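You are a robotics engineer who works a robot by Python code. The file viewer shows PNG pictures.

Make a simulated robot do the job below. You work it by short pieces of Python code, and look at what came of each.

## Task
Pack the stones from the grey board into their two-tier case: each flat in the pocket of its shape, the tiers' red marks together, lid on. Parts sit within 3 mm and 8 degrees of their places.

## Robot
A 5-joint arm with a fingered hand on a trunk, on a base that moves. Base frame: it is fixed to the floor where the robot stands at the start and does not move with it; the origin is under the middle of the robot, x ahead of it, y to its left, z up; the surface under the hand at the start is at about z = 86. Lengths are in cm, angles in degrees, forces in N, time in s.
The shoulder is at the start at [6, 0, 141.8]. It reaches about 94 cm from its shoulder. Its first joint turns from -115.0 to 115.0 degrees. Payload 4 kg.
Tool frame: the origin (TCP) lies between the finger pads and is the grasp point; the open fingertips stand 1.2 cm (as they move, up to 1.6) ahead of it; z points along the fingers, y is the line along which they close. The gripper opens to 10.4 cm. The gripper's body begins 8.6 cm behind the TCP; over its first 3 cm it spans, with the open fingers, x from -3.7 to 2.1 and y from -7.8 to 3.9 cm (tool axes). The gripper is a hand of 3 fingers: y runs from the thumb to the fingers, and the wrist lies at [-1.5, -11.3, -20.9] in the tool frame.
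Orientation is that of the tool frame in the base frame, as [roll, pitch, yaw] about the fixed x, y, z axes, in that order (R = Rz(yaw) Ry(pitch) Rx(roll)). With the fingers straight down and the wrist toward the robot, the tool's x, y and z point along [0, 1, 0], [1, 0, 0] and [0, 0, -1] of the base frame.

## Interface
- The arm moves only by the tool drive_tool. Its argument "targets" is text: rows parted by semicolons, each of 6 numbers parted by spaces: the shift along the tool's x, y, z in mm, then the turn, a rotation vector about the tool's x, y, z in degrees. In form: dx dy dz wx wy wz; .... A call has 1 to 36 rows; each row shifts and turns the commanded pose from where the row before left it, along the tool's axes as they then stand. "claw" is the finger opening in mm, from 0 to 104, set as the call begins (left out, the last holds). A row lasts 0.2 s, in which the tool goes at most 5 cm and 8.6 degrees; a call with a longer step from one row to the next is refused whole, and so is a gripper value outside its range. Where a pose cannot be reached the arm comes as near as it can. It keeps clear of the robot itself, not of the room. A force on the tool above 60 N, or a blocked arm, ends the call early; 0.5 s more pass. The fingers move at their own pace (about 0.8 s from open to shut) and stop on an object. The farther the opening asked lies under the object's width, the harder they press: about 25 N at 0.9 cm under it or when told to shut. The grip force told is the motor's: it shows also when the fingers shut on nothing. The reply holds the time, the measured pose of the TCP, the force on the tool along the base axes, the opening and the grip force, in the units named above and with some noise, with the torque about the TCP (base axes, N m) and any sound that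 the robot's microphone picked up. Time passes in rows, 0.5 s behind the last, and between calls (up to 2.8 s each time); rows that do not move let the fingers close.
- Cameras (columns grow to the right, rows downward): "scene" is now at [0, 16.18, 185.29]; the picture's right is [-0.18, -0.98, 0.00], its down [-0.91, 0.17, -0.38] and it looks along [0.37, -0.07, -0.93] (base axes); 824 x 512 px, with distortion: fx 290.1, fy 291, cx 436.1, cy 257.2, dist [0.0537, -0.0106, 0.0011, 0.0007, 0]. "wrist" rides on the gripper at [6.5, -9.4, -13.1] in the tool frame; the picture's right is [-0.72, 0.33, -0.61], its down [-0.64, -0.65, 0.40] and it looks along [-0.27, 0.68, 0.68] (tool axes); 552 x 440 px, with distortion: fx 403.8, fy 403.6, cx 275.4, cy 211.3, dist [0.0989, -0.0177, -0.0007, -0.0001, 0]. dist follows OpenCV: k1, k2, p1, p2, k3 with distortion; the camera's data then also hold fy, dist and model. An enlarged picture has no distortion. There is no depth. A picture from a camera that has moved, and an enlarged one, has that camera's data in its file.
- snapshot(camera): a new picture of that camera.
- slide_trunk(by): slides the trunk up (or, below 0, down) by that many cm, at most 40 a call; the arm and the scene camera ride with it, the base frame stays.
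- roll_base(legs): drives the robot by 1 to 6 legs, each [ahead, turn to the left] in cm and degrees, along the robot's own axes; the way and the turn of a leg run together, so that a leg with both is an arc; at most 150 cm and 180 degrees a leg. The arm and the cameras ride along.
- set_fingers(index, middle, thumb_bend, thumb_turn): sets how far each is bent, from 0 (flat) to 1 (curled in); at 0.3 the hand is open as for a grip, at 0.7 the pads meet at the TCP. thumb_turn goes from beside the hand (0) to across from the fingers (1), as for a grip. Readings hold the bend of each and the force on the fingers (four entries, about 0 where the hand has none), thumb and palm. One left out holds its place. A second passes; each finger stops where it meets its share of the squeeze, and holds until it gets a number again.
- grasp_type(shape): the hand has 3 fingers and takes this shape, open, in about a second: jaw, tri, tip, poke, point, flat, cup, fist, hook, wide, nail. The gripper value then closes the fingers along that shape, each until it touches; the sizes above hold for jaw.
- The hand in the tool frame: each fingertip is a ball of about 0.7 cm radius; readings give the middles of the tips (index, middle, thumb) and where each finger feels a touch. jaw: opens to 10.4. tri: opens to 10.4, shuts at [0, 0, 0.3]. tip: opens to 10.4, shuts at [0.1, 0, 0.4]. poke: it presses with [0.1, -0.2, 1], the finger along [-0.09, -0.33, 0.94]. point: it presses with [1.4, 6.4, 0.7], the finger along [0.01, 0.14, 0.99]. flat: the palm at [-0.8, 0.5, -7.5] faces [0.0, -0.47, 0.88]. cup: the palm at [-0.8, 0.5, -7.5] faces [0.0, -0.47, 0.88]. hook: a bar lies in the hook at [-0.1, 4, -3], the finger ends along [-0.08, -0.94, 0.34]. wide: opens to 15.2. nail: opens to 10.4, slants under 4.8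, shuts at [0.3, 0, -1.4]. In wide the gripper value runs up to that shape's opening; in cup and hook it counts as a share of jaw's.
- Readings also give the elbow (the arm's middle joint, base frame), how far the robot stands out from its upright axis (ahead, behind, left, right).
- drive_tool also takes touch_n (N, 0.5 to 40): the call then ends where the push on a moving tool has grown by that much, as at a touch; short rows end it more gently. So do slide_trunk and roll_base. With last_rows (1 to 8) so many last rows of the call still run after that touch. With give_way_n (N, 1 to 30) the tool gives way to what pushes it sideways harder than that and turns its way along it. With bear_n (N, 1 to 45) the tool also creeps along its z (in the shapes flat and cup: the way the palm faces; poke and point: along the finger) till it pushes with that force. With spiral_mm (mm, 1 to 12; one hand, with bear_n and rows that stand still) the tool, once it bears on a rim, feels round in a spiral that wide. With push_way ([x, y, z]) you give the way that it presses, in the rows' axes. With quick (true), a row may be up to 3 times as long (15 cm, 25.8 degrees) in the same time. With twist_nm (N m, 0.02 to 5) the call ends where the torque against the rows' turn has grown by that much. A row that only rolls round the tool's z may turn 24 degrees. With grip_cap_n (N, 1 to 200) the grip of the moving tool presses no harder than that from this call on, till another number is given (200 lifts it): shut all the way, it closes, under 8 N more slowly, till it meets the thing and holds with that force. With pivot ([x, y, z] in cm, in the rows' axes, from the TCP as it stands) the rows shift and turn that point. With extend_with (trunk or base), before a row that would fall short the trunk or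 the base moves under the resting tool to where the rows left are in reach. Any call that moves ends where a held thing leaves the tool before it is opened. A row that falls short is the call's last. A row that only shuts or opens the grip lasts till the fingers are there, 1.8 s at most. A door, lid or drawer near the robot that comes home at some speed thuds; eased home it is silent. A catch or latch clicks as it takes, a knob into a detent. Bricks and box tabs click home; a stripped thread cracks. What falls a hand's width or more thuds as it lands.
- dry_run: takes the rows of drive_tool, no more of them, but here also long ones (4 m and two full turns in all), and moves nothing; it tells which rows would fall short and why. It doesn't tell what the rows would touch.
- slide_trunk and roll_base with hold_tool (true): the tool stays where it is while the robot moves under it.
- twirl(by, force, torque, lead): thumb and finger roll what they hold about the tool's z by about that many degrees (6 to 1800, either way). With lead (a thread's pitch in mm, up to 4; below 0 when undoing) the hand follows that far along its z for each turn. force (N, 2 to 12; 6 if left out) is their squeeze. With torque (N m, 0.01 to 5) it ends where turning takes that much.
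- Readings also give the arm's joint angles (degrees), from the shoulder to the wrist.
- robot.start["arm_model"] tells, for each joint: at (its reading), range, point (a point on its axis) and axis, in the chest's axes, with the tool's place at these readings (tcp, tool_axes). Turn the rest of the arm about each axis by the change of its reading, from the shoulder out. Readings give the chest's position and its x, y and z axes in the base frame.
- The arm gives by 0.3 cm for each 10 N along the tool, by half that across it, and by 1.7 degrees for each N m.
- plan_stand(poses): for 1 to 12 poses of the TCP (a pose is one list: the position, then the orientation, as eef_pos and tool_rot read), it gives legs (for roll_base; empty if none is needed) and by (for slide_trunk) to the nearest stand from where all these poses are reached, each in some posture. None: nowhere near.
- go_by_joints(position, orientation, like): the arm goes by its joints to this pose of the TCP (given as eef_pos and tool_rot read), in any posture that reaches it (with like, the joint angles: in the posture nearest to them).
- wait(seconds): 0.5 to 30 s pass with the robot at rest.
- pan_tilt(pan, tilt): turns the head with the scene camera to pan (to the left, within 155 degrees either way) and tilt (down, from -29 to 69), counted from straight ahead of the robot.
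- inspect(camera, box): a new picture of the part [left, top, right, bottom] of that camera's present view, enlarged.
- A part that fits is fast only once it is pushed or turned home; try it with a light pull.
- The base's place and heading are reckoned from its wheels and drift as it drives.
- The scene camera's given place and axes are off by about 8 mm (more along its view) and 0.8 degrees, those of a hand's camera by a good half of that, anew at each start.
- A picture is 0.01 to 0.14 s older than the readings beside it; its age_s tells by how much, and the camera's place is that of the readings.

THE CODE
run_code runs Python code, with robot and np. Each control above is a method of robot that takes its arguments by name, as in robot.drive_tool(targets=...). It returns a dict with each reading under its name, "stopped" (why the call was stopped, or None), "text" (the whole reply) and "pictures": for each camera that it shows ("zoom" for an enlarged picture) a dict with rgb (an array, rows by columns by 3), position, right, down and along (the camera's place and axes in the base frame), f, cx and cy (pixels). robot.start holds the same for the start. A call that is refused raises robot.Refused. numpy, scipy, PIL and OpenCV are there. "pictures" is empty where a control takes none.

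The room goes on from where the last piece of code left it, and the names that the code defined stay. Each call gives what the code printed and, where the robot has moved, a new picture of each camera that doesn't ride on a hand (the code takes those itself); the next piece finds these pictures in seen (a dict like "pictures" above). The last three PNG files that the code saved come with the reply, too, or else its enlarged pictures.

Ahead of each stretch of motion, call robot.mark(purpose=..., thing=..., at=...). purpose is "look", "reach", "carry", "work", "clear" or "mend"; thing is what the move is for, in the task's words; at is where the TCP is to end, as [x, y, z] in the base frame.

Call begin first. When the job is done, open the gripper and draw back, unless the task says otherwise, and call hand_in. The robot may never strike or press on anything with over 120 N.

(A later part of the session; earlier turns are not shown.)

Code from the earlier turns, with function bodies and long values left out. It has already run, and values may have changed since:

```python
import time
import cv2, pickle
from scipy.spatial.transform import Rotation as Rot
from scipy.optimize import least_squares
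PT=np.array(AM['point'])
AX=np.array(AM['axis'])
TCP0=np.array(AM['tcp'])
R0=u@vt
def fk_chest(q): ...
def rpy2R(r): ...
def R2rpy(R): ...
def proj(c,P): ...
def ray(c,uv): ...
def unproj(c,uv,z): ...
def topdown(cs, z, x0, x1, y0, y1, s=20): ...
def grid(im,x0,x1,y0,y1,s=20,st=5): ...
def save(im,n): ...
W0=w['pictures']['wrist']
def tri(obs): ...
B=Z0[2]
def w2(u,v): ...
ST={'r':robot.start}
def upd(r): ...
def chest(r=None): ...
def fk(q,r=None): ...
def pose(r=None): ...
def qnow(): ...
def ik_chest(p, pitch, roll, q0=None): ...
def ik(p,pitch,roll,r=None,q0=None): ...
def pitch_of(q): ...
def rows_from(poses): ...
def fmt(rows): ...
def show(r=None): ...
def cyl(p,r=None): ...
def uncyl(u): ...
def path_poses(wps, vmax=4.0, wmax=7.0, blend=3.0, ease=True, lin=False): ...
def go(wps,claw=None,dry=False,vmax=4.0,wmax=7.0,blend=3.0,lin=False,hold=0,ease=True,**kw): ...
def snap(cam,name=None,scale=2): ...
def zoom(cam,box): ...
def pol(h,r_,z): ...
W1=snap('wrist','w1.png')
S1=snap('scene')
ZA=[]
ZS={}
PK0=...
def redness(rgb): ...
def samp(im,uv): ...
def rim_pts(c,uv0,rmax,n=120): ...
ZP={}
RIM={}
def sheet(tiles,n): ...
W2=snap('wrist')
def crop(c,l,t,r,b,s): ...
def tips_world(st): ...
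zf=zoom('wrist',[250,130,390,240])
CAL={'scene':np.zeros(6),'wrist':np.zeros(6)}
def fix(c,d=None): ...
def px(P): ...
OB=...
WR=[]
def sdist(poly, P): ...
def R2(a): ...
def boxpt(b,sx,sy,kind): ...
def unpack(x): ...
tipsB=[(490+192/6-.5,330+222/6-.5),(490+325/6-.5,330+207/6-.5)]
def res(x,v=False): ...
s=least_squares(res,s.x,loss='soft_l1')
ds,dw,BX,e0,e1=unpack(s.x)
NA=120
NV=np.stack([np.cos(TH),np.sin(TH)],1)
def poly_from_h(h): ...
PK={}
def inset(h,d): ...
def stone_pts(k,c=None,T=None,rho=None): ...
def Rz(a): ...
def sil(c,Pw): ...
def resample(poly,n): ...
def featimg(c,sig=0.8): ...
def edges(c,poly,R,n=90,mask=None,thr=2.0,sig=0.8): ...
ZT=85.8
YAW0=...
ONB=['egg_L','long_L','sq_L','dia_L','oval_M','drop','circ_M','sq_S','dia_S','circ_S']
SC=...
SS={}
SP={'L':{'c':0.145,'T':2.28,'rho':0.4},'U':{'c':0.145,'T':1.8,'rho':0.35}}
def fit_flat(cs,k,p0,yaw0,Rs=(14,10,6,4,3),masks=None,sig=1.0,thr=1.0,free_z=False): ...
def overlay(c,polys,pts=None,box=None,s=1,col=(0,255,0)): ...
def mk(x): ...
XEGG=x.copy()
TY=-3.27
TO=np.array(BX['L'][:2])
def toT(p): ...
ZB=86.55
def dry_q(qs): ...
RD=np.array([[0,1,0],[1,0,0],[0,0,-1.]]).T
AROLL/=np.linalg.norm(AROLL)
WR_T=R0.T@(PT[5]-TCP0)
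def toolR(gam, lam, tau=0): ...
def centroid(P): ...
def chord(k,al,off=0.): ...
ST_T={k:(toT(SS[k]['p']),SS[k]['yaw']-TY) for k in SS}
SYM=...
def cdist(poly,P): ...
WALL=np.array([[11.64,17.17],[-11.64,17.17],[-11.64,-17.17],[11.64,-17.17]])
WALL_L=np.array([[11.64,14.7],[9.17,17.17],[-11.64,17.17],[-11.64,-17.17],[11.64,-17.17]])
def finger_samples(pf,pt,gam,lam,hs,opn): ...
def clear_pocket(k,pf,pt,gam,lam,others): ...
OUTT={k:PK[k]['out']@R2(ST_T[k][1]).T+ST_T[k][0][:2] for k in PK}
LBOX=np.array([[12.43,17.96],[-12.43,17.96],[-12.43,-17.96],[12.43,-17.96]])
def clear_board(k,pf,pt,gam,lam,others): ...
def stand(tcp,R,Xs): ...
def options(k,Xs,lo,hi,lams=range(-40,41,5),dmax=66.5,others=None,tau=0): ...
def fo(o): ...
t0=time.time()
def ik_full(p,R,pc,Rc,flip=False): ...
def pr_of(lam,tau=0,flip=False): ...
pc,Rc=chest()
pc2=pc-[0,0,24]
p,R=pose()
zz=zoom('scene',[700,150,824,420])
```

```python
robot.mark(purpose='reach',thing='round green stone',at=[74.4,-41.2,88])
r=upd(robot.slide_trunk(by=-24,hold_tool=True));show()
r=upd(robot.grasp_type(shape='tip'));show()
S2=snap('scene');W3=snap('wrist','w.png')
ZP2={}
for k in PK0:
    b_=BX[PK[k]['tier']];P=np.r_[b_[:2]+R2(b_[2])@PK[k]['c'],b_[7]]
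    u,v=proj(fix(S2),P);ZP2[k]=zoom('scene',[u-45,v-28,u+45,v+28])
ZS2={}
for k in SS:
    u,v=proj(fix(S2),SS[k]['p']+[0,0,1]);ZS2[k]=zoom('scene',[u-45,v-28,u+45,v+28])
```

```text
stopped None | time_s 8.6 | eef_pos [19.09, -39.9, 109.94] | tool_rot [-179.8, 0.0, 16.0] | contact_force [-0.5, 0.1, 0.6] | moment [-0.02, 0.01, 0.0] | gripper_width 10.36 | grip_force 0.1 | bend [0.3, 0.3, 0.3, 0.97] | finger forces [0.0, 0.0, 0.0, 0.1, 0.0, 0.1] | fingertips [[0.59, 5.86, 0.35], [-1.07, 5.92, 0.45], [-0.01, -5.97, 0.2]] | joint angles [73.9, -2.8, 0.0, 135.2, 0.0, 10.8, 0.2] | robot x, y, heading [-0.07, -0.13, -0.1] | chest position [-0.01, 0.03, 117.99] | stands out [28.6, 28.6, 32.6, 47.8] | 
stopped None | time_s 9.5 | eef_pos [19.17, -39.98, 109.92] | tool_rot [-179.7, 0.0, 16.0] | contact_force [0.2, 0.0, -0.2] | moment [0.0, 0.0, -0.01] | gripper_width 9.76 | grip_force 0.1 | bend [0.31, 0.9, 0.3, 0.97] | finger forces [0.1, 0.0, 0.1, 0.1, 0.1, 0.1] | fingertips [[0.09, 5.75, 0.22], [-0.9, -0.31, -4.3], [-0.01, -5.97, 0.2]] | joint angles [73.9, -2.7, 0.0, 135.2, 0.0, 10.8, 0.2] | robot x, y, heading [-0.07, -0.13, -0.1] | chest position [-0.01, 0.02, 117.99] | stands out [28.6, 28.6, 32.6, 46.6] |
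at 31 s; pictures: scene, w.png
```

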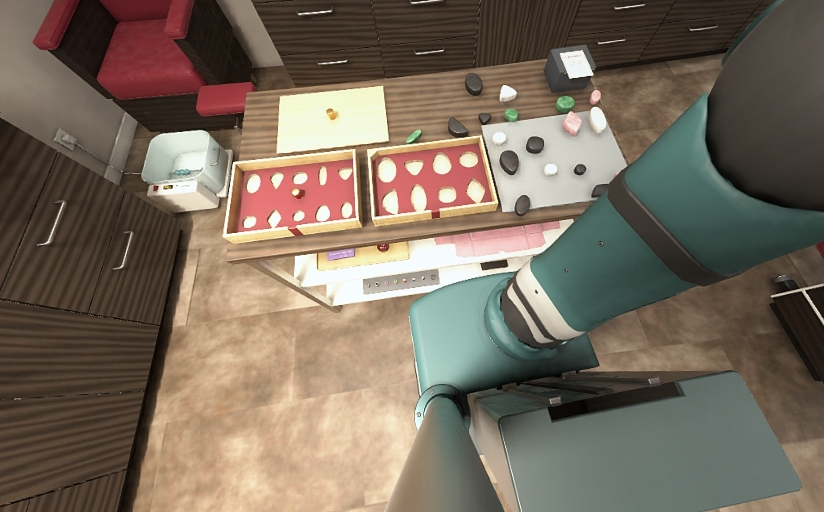

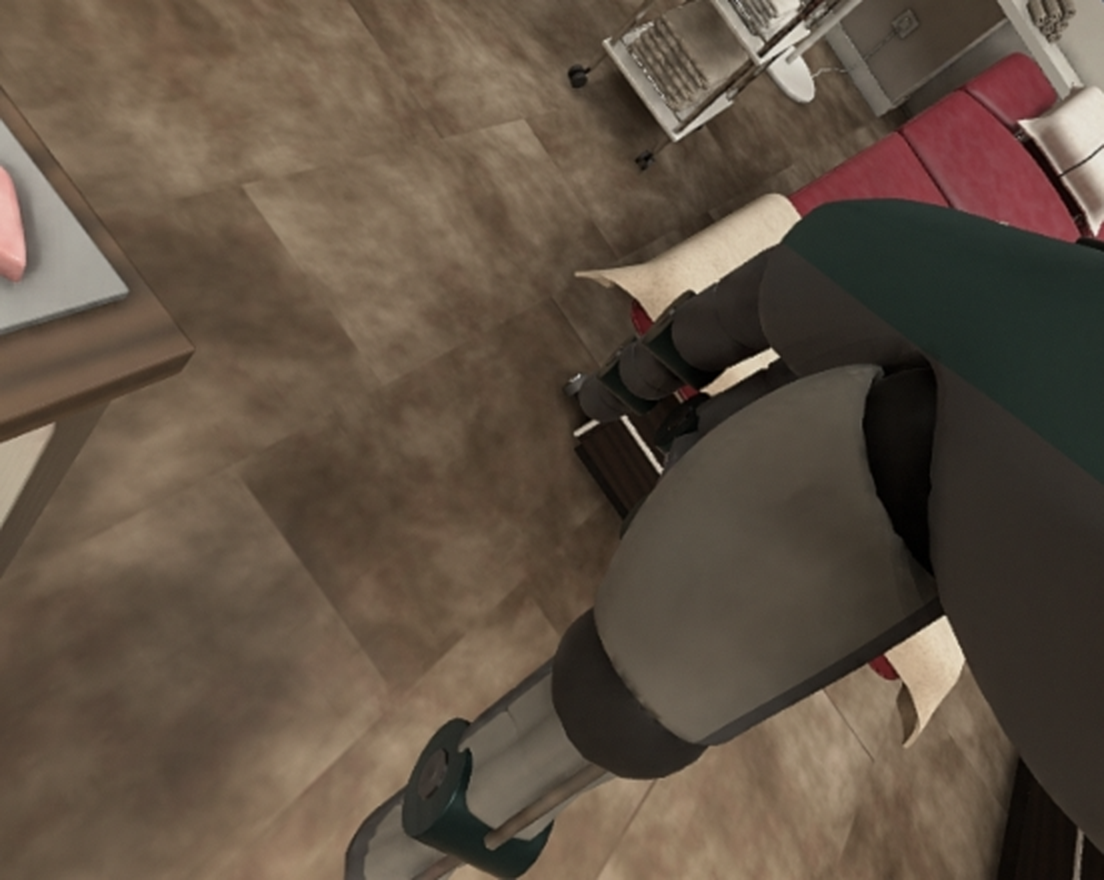

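```python
RIM2={}
for k in PK0:
    b_=BX[PK[k]['tier']];P=np.r_[b_[:2]+R2(b_[2])@PK[k]['c'],b_[7]];c=ZP2[k]
    RIM2[k]=rim_pts(c,proj(fix(c),P),170,60)
def pk_world(k,b_,sc=1.0): return np.c_[(PK[k]['poly']+PK[k]['c'])*sc@R2(b_[2]).T+b_[:2],np.full(NA,b_[7])]
def res(x,v=False):
    ds,dw,bx,e0,e1=unpack(x);scL,scU=x[43:45];es=x[45:48];r=[ds[:3]/.7,ds[3:]/.6,dw[:3]/.35,dw[3:]/.35,e0[:3]/.04,e0[3:]/.08,e1[:3]/.04,e1[3:]/.08,es/.04]
    S=fix(S1,ds)
    for k in OB:
        e=np.array([proj(S,boxpt(bx[k],*a_))-px(P) for a_,P in OB[k]]).ravel()/.1;r.append(e)
    for k in PK:
        t=PK[k]['tier'];Pw=pk_world(k,bx[t],scL if t=='L' else scU)
        e=sdist(proj(fix(ZP[k],ds),Pw),RIM[k][::4]);r.append(e/1.5)
        e_=sdist(proj(fix(ZP2[k],ds+np.r_[es,0,0,0]),Pw),RIM2[k][::2]);r.append(e_/1.5)
        if v: print(k,np.round([np.median(np.abs(e)),np.median(np.abs(e_))],2),end=';')
    for c,k,pts in WR:
        e=sdist(proj(fix(c,dw+(e0 if c is W0 else e1)),pk_world(k,bx['L'],scL)),pts);r.append((e-0.15)/1.0)
        if v: print('W',k,np.round(np.median(np.abs(e)),2),end=';')
    e=(proj(fix(B,ds),tips_world(B['state'])[:2])-tipsB).ravel()/2.5;r.append(e)
    e2=(proj(fix(zf,dw),tips_world(zf['state'])[:2])-[(175,245),(263,328)]).ravel()/10;r.append(e2)
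    e3=np.r_[proj(fix(W1,dw+e1),boxpt(bx['L'],1,-1,'top'))-w2(581,447),proj(fix(W1,dw+e1),boxpt(bx['D'],1,-1,'top'))-w2(345,30),proj(fix(W0,dw+e0),boxpt(bx['D'],1,-1,'top'))-w2(368,160)]/1.0;r.append(e3)
    if v: print(e,e2,e3)
    return np.concatenate(r)
t0=time.time()
s2=least_squares(res,np.r_[s.x[:43],1,1,0,0,0],loss='soft_l1',x_scale='jac',max_nfev=25);res(s2.x,True);ds,dw,BX2,e0,e1=unpack(s2.x)
print(ds,dw,np.round(s2.x[43:]*100,2));print({k:np.round(v,2) for k,v in BX2.items()},time.time()-t0)
print(np.sqrt(np.diag(np.linalg.inv(s2.jac.T@s2.jac)))[:31])
```

```text
oval_L [0.29 0.33];tri_L [0.33 0.4 ];egg_L [0.31 0.47];circ_L [0.29 0.4 ];half_L [0.41 0.26];long_L [0.42 0.41];sq_L [0.44 0.42];dia_L [0.35 0.37];oval_M [0.33 0.34];drop [0.41 0.52];circ_M [0.24 0.35];long_S [0.36 0.37];tri_S [0.26 0.39];sq_S [0.4  0.36];dia_S [0.3  0.34];circ_S [0.35 0.47];egg_S [0.43 0.49];oval_S [0.33 0.49];W oval_L 0.26;W tri_L 0.3;W egg_L 0.28;W circ_L 0.29;W tri_L 0.3;W egg_L 0.27;W circ_L 0.29;W sq_L 0.3;W dia_L 0.31;[ 0.34  1.25 -0.3   0.41] [ 0.53  0.16 -0.02 -0.14] [ 0.21  1.67  1.68 -0.03  0.49 -0.54]
[-0.16  0.37  0.77 -0.4  -0.66  0.99] [ 0.19  0.27 -0.06 -0.38 -0.32 -0.19] [99.16 99.    0.71 -4.02  4.31]
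{'L': array([53.74,  8.73, -3.25, 24.59, 35.57, 89.98, 85.9 , 87.74,  0.79]), 'U': array([56.  , 47.71, -3.3 , 24.59, 35.57, 90.66, 86.42, 87.56,  0.79]), 'D': array([85.51, 35.98, -3.29, 24.59, 35.57, 86.65,  0.  ,  0.  ,  0.79])} 31.808037757873535
[0.28 0.16 0.31 0.04 0.13 0.32 0.12 0.12 0.2  0.24 0.23 0.15 0.07 0.1  0.02 0.18 0.13 0.35 0.14 0.16 0.13 0.34 0.19 0.35 0.15 0.16 0.14 0.32 0.31 0.35 0.18]
at 31 s; pictures: none, as the robot has not moved
```

```python
CAL['scene']=ds.copy();CAL['wrist']=dw.copy();BX=BX2;SCL=0.991
for k in PK:
    PK[k]['h']=PK[k]['h']*SCL;PK[k]['c']=PK[k]['c']*SCL;PK[k]['poly']=poly_from_h(PK[k]['h'])
    PK[k]['out']=inset(PK[k]['h'],0.145);PK[k]['hs']=(PK[k]['out']@NV.T).max(0);PK[k]['com']=centroid(PK[k]['out'])
SP['L']['T']=2.26;SP['U']['T']=1.78;MOD={k:stone_pts(k) for k in PK}
WALL*=SCL;WALL_L*=SCL;LBOX*=SCL
ZT=85.9;ZB=86.6;TY=-3.26;TO=np.array(BX['L'][:2])
for k in SS:
    if k=='egg_S': SS[k]['p'][:2]+=[-.3,.15];SS[k]['p'][2]=ZT;continue
    cs=[fix(ZS[k])]+([fix(ZS2[k])] if k not in('drop','dia_S') else []);z0=ZB if k in ONB else ZT
    c=cs[0];T_=SP[PK[k]['tier']]['T'];p=unproj(c,proj(ZS[k],[*SC[k],88]),z0+T_/2);p[2]=z0
    if k.startswith('tri'): p[:2]+=R2(YAW0[k])@[0.4,0]
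    o=fit_flat(cs,k,p,SS[k]['yaw'],Rs=(10,6,4,3),free_z=len(cs)>1);SS[k]={'p':np.array([*o[0][:2],z0+o[0][3]]),'yaw':o[0][2]};print(k,SS[k]['p'],round(o[0][2],1),o[1],end=' | ')
ST_T={k:(toT(SS[k]['p']),SS[k]['yaw']-TY) for k in SS}
OUTT={k:PK[k]['out']@R2(ST_T[k][1]).T+ST_T[k][0][:2] for k in PK}
LOC=np.array([*TO,TY])   # table frame in the odometry frame
def T2W(p): p=np.array(p,float);o=p.copy();o[...,:2]=p[...,:2]@R2(LOC[2]).T+LOC[:2];return o
def W2T(p): p=np.array(p,float);o=p.copy();o[...,:2]=(p[...,:2]-LOC[:2])@R2(LOC[2]);return o
def tcp_for(Pw,off,pitch,roll):
    # TCP such that the tool-frame point off lands on Pw
    p=np.array(Pw,float)
    for _ in range(3):
        qq,e=ik(p,pitch,roll);R=fk(qq)[1];p=np.array(Pw)-R@off
    return p,R,qq,e
def azim(v): return np.degrees(np.arctan2(v[1],v[0]))
k='circ_L';pi,ro,_=pr_of(-10)
tp,R,qq,e=tcp_for(SS[k]['p']+[0,0,5.5],[0,0,0.5],pi,ro);print(tp,qq,e)
robot.mark(purpose='reach',thing='round green stone',at=list(tp-[0,0,4]))
r=go([([58,-40,101],pi,ro),(tp,pi,ro)],claw=72,blend=6);show()
Wc=snap('wrist')
c=fix(Wc);save(overlay(c,[sil(c,MOD[j]@Rz(SS[j]['yaw']).T+SS[j]['p']) for j in ('circ_L','dia_L','egg_S','tri_L','oval_S')],s=2),'w.png')
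```

```text
oval_L [ 90.1  -13.63  85.96] 3.9 160 | tri_L [ 83.06 -23.56  85.92] -53.9 180 | egg_L [ 54.73 -16.22  86.61] 180.2 151 | circ_L [ 74.1  -40.84  85.86] -24.4 167 | half_L [70.58 -3.26 88.44] 27.6 68 | long_L [ 64.46 -47.5   86.84] -6.4 159 | sq_L [ 59.56 -25.77  86.55] -22.4 154 | dia_L [ 65.01 -39.59  86.69] -8.4 170 | oval_M [ 39.6  -15.65  86.53] -30.5 167 | drop [ 41.55 -46.25  86.6 ] -4.6 90 | circ_M [ 64.7  -15.73  86.47] -29.4 164 | long_S [71.6  10.81 85.81] -52.7 160 | tri_S [ 74.48 -13.62  85.85] -20.5 155 | sq_S [ 49.66 -27.47  86.59] -2.1 152 | dia_S [ 39.67 -38.7   86.6 ] -65.8 90 | circ_S [ 47.88 -35.92  86.55] -15.7 165 | oval_S [ 74.89 -51.56  85.92] -29.3 180 | [ 74.03 -40.9   91.86] [32.78 73.2   0.   42.53  0.   26.13 16.33] 1.4206235436664783e-12
stopped None | time_s 36.0 | eef_pos [73.74, -41.15, 92.14] | tool_rot [179.8, -10.5, 43.6] | contact_force [-10.6, 1.7, 2.7] | moment [-0.11, -0.26, -0.32] | gripper_width 6.5 | grip_force 0.0 | bend [0.46, 0.93, 0.43, 1.0] | finger forces [10.3, 0.0, 0.1, 0.0, 0.1, 0.0] | fingertips [[-0.06, 3.67, 0.46], [-0.97, -0.47, -4.62], [0.01, -4.32, 0.2]] | joint angles [33.0, 72.8, 0.0, 43.3, 0.0, 25.6, 16.9] | robot x, y, heading [-0.09, -0.13, -0.1] | chest position [-0.11, 0.02, 118.05] | stands out [78.0, 28.6, 32.6, 46.7] |
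at 36 s; pictures: scene, w.png
```

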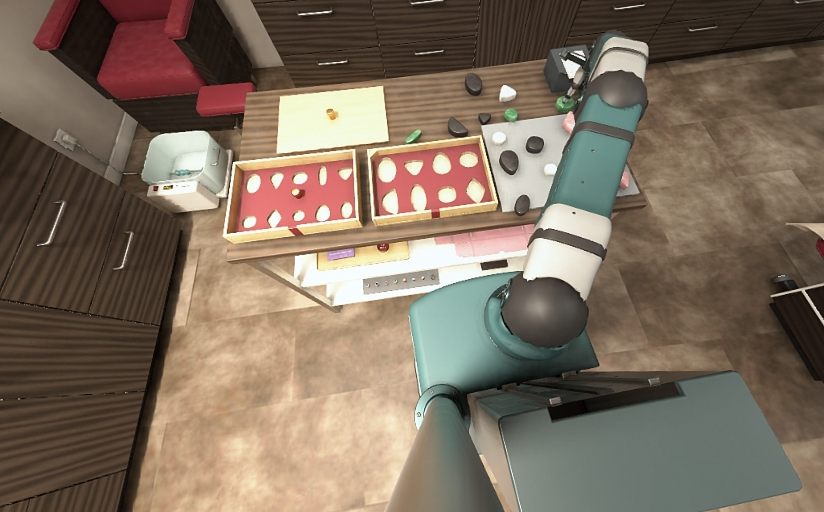

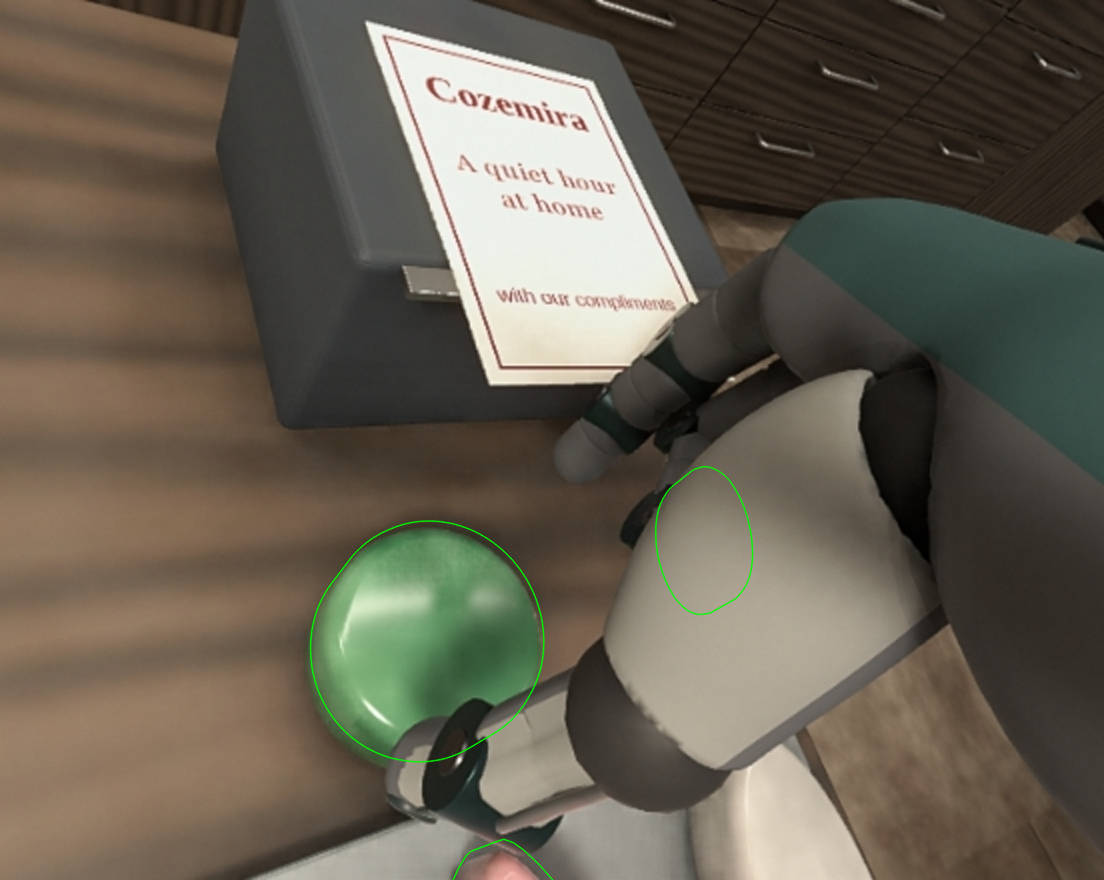

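```python
print(ST['r']['text'][-700:])
robot.mark(purpose='mend',thing='round green stone',at=[72.0,-40.6,92.4])
r=go([([72.0,-40.6,92.4],pi,ro)],vmax=2);show()
Wd=snap('wrist')
S3=snap('scene');u,v=proj(fix(S3),[82,-45,92]);z3=zoom('scene',[u-45,v-28,u+45,v+28])
old=ZS2['circ_L'];zo=ZS['circ_L']
a_=topdown([fix(old)],95,66,90,-56,-34,24);b_=topdown([fix(z3)],95,66,90,-56,-34,24);c_=topdown([fix(ZA[9])],95,66,90,-56,-34,24)
save(sheet([grid(t,66,90,-56,-34,24,2) for t in (c_,a_,b_)],3),'a.png')
c=fix(Wd);save(overlay(c,[sil(c,MOD[j]@Rz(SS[j]['yaw']).T+SS[j]['p']) for j in ('circ_L','dia_L','oval_S')],s=2),'w.png')
```

```text
e: [-10.6, 1.7, 2.7]
moment: [-0.11, -0.26, -0.32]
gripper_width: 6.5
grip_force: 0.0
shape: tip
bend: [0.46, 0.93, 0.43, 1.0]
finger forces: [10.3, 0.0, 0.1, 0.0, 0.1, 0.0]
fingertips: [[-0.06, 3.67, 0.46], [-0.97, -0.47, -4.62], [0.01, -4.32, 0.2]]
touch: [[0.64, 4.8, -1.34], -, -]
joint angles: [33.0, 72.8, 0.0, 43.3, 0.0, 25.6, 16.9]
elbow: [34.03, -18.47, 124.74]
joints allow a turn about the tool's z of: [0.0, 0.0]
trunk travel left (down, up): [-69.1, 29.9]
robot x, y, heading: [-0.09, -0.13, -0.1]
stands out: [78.0, 28.6, 32.6, 46.7]
chest position: [-0.11, 0.02, 118.05]
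chest axes: [[1.0, -0.0008, 0.0012], [0.0008, 1.0, -0.0002], [-0.0012, 0.0002, 1.0]]
head pan, tilt: [-10.6, 67.8]
stopped None | time_s 37.2 | eef_pos [72.36, -40.47, 92.32] | tool_rot [179.9, -9.7, 44.3] | contact_force [-0.5, -0.5, -0.1] | moment [0.0, 0.02, 0.0] | gripper_width 7.25 | grip_force 0.0 | bend [0.42, 0.93, 0.43, 0.99] | finger forces [0.0, 0.0, 0.0, 0.1, 0.1, 0.0] | fingertips [[0.02, 4.25, 0.37], [-0.97, -0.47, -4.62], [0.01, -4.32, 0.2]] | joint angles [33.2, 68.1, 0.0, 52.0, 0.0, 21.6, 15.8] | robot x, y, heading [-0.06, -0.13, -0.1] | chest position [0.01, -0.03, 118.06] | stands out [76.8, 28.6, 32.6, 46.0] |
at 37 s; pictures: scene, a.png, w.png
```

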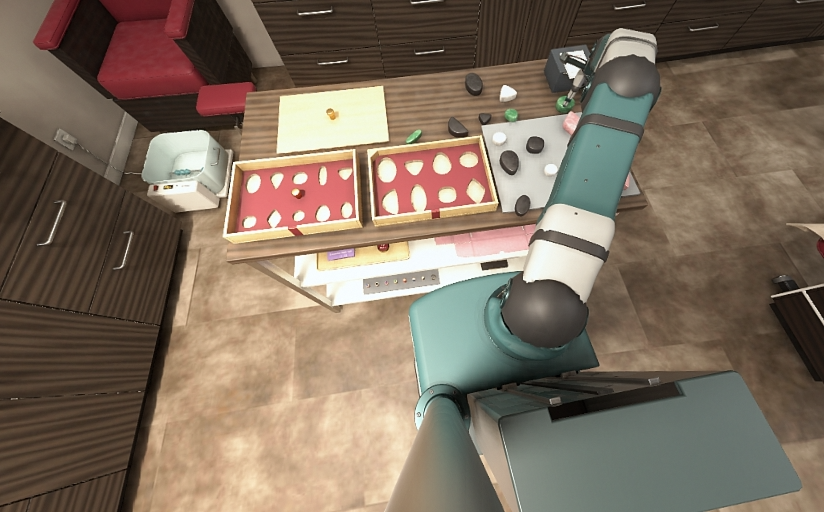

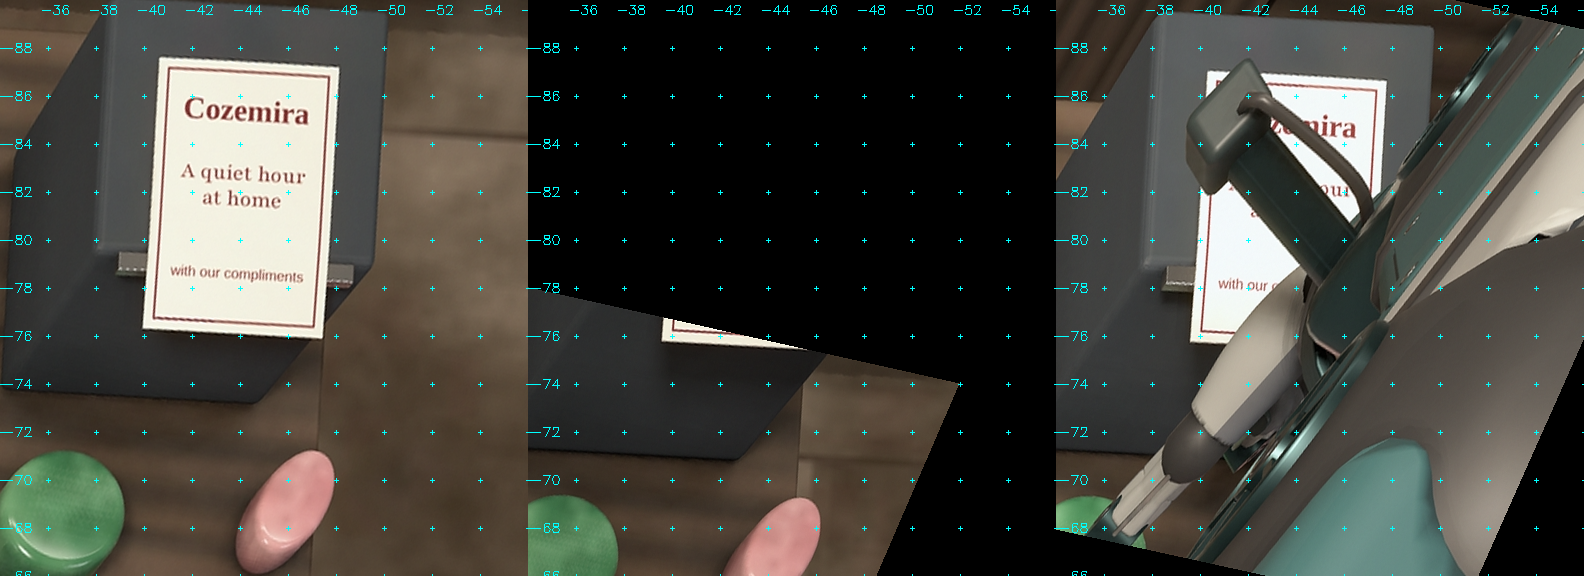

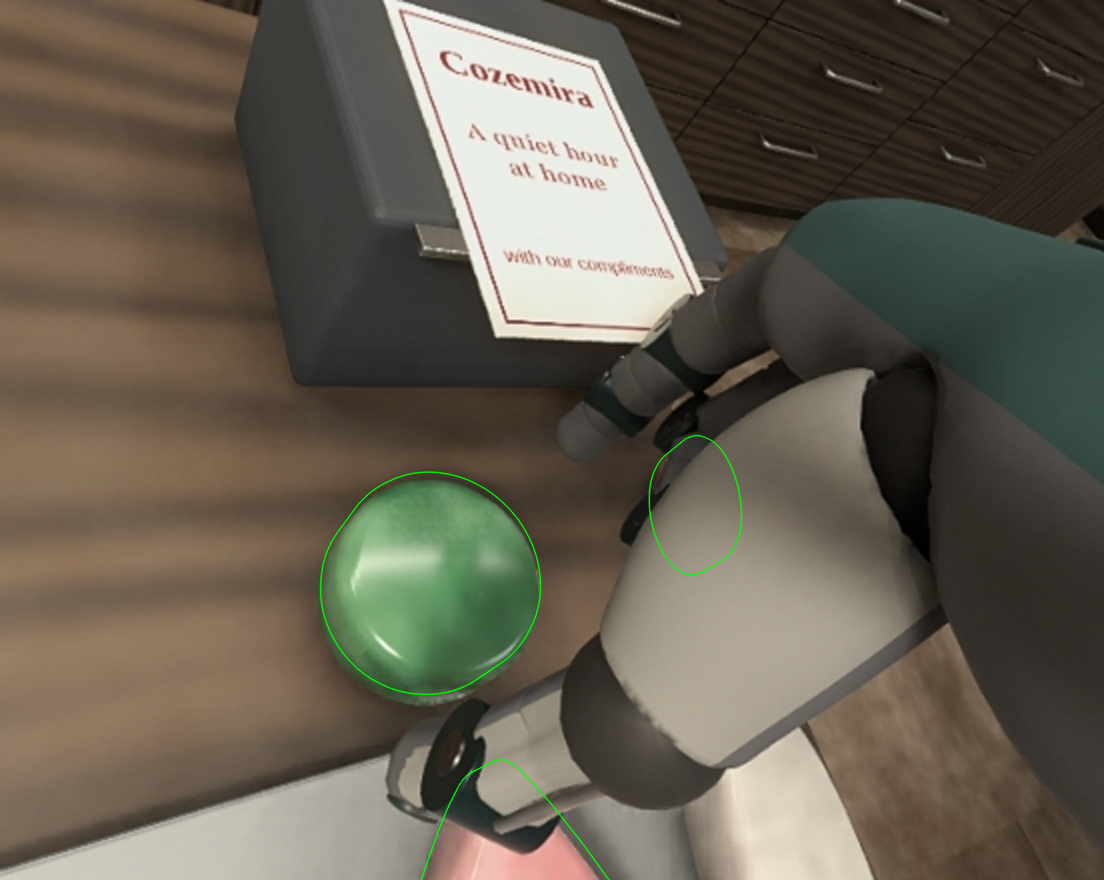

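```python
def tool_from_cam(c):
    # tool pose from the wrist camera's reported place (less noisy than the TCP reading)
    Rc=np.stack([c['right'],c['down'],c['along']],1);u,_,vt=np.linalg.svd(Rc);Rc=u@vt
    R=Rc@RCT.T;return c['position']-R@PCT,R
ws=[W0,W1,W2,W3,Wc,Wd]
PCT=np.mean([pose(c['state'])[1].T@(c['position']-pose(c['state'])[0]) for c in ws],0)
RCT=Rot.from_matrix([pose(c['state'])[1].T@np.stack([c['right'],c['down'],c['along']],1) for c in ws]).mean().as_matrix()
print(PCT,RCT.T)
for c in ws: print(tool_from_cam(c)[0]-pose(c['state'])[0],np.degrees(Rot.from_matrix(tool_from_cam(c)[1].T@pose(c['state'])[1]).as_rotvec()), fk(np.array(c['state']['joint angles']),c['state'])[0]-pose(c['state'])[0])
def tips_w(c):
    p,R=tool_from_cam(c);return p+np.array(c['state']['fingertips'])@R.T
def ball(c,P,r=0.7,n=48):
    d=P-c['position'];D=np.linalg.norm(d);d/=D;a_=np.cross(d,[0.3,.1,1]);a_/=np.linalg.norm(a_);b_=np.cross(d,a_);t=np.arange(n)*2*np.pi/n
    return proj(c,c['position']+d*np.sqrt(D*D-r*r)+r*(np.cos(t)[:,None]*a_+np.sin(t)[:,None]*b_))
za=zoom('wrist',[255,180,347,254]);zb_=zoom('wrist',[170,340,262,414])
save(sheet([overlay(z_,[ball(fix(z_),P) for P in tips_w(Wd)[[0,2]]]) for z_ in (za,zb_)],2),'a.png')
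print('card',tri([(fix(Wd),w2(497,337)),(fix(ZA[9]),proj(fix(ZA[9]),[76.3,-39.9,95]))]))
```

```text
[  6.58  -9.37 -13.04] [[-0.72  0.33 -0.61]
 [-0.64 -0.65  0.41]
 [-0.27  0.68  0.68]]
[ 0.1  -0.05 -0.11] [-0.14  0.02 -0.03] [ 0.05 -0.13 -0.06]
[ 0.13 -0.12  0.09] [-0.05 -0.07  0.02] [ 0.07 -0.13 -0.06]
[0.09 0.13 0.09] [-0.06  0.01 -0.  ] [ 0.16 -0.09  0.01]
[-0.09  0.06 -0.02] [-0.04 -0.1  -0.04] [-0.05  0.01 -0.03]
[ 0.06  0.02 -0.02] [0.17 0.06 0.06] [ 0.01 -0.02 -0.06]
[0.01 0.06 0.05] [ 0.12  0.08 -0.01] [-0.   -0.08  0.07]
card (array([ 77.28, -40.61,  93.79]), [0.05, 0.05])
at 37 s; pictures: a.png
```

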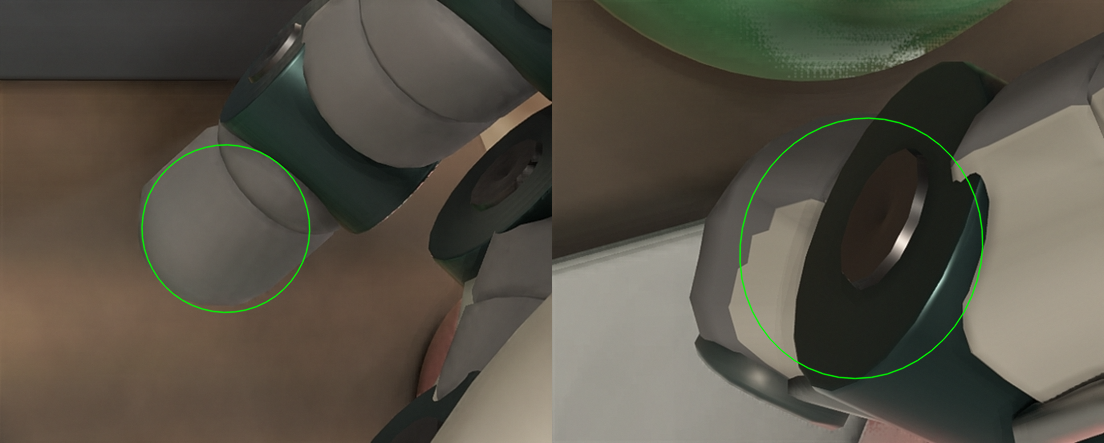

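```python
def pose(r=None):
    r=r or ST['r'];return np.array(r['eef_pos']),rpy2R(r['tool_rot'])
CMD={}
def best_pose():
    # blend of the TCP reading and the joint readings
    p,R=pose();p2,R2_=fk(qnow());return (p+p2)/2+[0,0,0.01],Rot.from_matrix([R,R2_,R2_]).mean().as_matrix()
def seg_mask(c,extra=0.0):
    # rough mask of the hand in a wrist picture
    p,R=tool_from_cam(c['raw'] if 'raw' in c else c);T=np.array(c['state']['fingertips']);h,w_=c['rgb'].shape[:2];m=np.zeros((h,w_),np.uint8)
    def cap(a_,b_,r1,r2):
        P=np.vstack([ball(c,p+R@np.array(a_),r1+extra),ball(c,p+R@np.array(b_),r2+extra)]);cv2.fillConvexPoly(m,np.round(cv2.convexHull(P.astype(np.float32))[:,0]).astype(np.int32),1)
    return m,cap,T
k='circ_L';c=fix(Wd);o=fit_flat([c],k,SS[k]['p'],0,Rs=(8,5,3,2),sig=0.7);print(o[0],o[1],SS[k]['p'])
c=fix(Wc);o2=fit_flat([c],k,SS[k]['p'],0,Rs=(8,5,3,2),sig=0.7);print(o2[0],o2[1])
P=np.array([*(o[0][:2]+o2[0][:2])/2,ZT])
pi,ro,_=pr_of(-22);off=np.array([0,0,0.33])
tp,R,qq,e=tcp_for(P+[0,0,1.5],off,pi,ro);print(tp,qq,azim(R[:,1]))
robot.mark(purpose='reach',thing='round green stone',at=list(tp))
r=go([(tp+[0,0,2.2],pi,ro),(tp,pi,ro)],vmax=1.5,wmax=5,blend=1,touch_n=5);show()
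We=snap('wrist','w.png')
```

```text
[ 73.87 -40.71  -0.96  -0.  ] 89 [ 74.1  -40.84  85.86]
[ 73.91 -40.68  -2.48  -0.  ] 72
[ 73.78 -40.76  87.71] [33.35 73.72  0.   51.63  0.   12.43 33.88] -59.76805539895199
stopped None | time_s 39.6 | eef_pos [73.71, -40.78, 87.7] | tool_rot [-179.6, -21.9, 29.9] | contact_force [0.2, -0.5, 0.3] | moment [-0.01, 0.0, 0.0] | gripper_width 7.25 | grip_force 0.1 | bend [0.42, 0.93, 0.43, 0.99] | finger forces [0.0, 0.1, 0.0, 0.1, 0.1, 0.0] | fingertips [[0.02, 4.25, 0.37], [-0.97, -0.47, -4.62], [0.01, -4.32, 0.2]] | joint angles [33.4, 73.8, 0.0, 51.3, 0.0, 13.2, 34.0] | robot x, y, heading [-0.07, -0.13, -0.1] | chest position [0.03, -0.05, 118.06] | stands out [77.0, 28.6, 32.6, 47.1] |
at 40 s; pictures: scene, w.png
```

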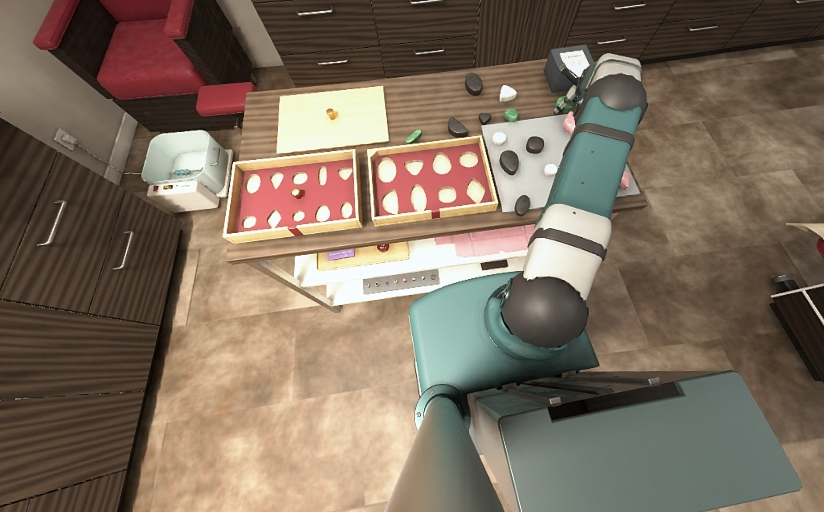

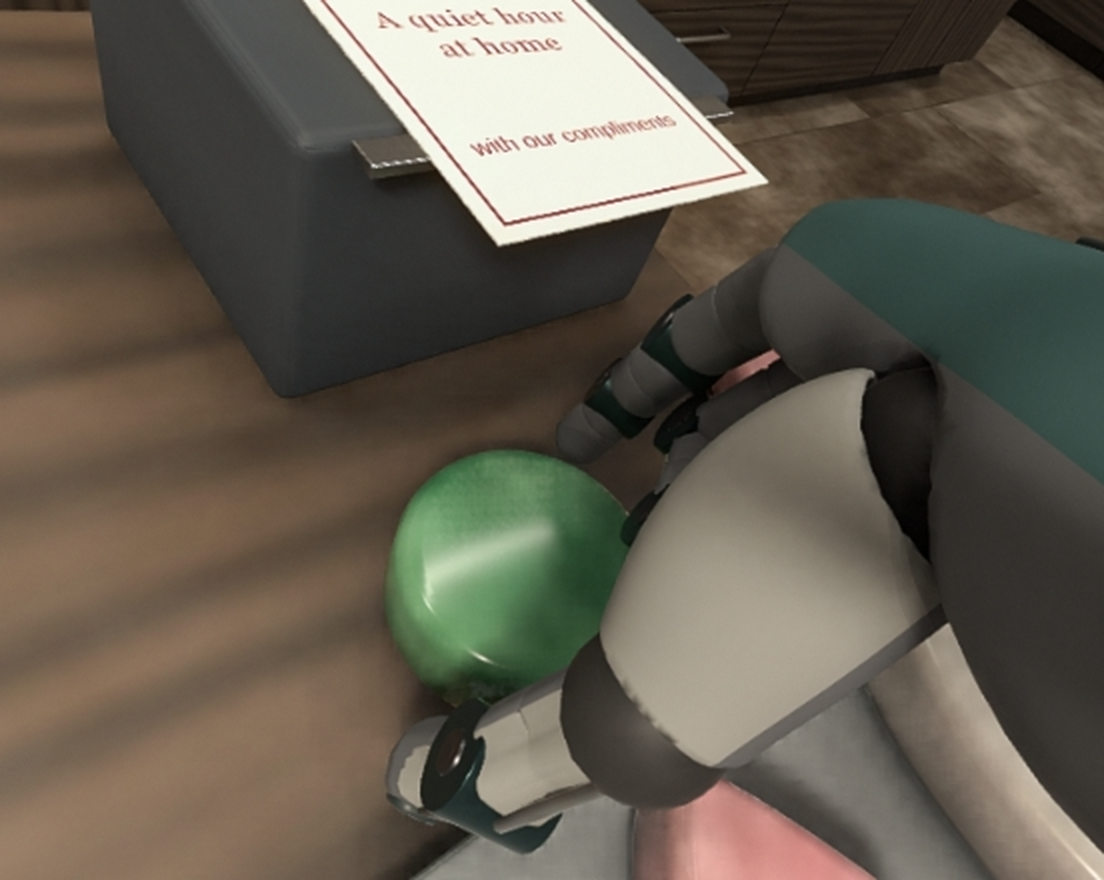

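```python
r=upd(robot.drive_tool(targets='0 0 0 0 0 0',claw=0,grip_cap_n=12));show();print(r.get('touch'))
Wf=snap('wrist','w.png')
pkw=T2W([*PK['circ_L']['c'],87.74])
robot.mark(purpose='carry',thing='round green stone',at=list(pkw+[0,0,1]))
if r['gripper_width']>4.5:
    p,R=pose();r=go([(p+[-.3,.2,2.5],pi,ro),(p+[-3,3,6.5],pi,ro)],vmax=2.5,blend=2);show();print(r.get('touch'))
    Wg=snap('wrist','w2.png')
```

```text
stopped None | time_s 41.5 | eef_pos [73.71, -40.79, 87.67] | tool_rot [-179.6, -21.9, 29.9] | contact_force [0.1, 0.8, 0.2] | moment [0.0, 0.04, 0.01] | gripper_width 5.04 | grip_force 11.7 | bend [0.51, 0.97, 0.5, 1.0] | finger forces [11.9, 0.0, 0.1, 0.1, 11.7, 0.0] | fingertips [[0.07, 3.15, 0.4], [-0.84, -0.37, -5.26], [0.02, -3.55, 0.26]] | joint angles [33.4, 73.8, 0.0, 51.3, 0.0, 13.1, 34.0] | robot x, y, heading [-0.07, -0.13, -0.1] | chest position [0.03, -0.05, 118.06] | stands out [76.6, 28.6, 32.6, 47.1] | 
[[0.13, 2.68, 0.35], None, [0.05, -2.93, 0.32]]
stopped None | time_s 43.0 | eef_pos [70.7, -37.8, 94.1] | tool_rot [179.8, -22.2, 30.9] | contact_force [-0.2, -0.7, -0.7] | moment [-0.03, 0.0, -0.02] | gripper_width 4.99 | grip_force 11.9 | bend [0.51, 1.0, 0.5, 1.0] | finger forces [11.9, 0.0, 0.1, 0.0, 11.8, 0.1] | fingertips [[-0.02, 3.15, 0.38], [-0.9, -0.28, -5.86], [0.02, -3.55, 0.26]] | joint angles [32.7, 58.1, 0.0, 71.9, 0.0, 7.3, 34.0] | robot x, y, heading [-0.07, -0.13, -0.1] | chest position [0.05, -0.05, 118.06] | stands out [73.6, 28.6, 32.6, 44.0] | 
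[[-0.03, 2.72, 0.43], None, [0.01, -2.85, 0.32]]
at 43 s; pictures: scene, w.png, w2.png
```

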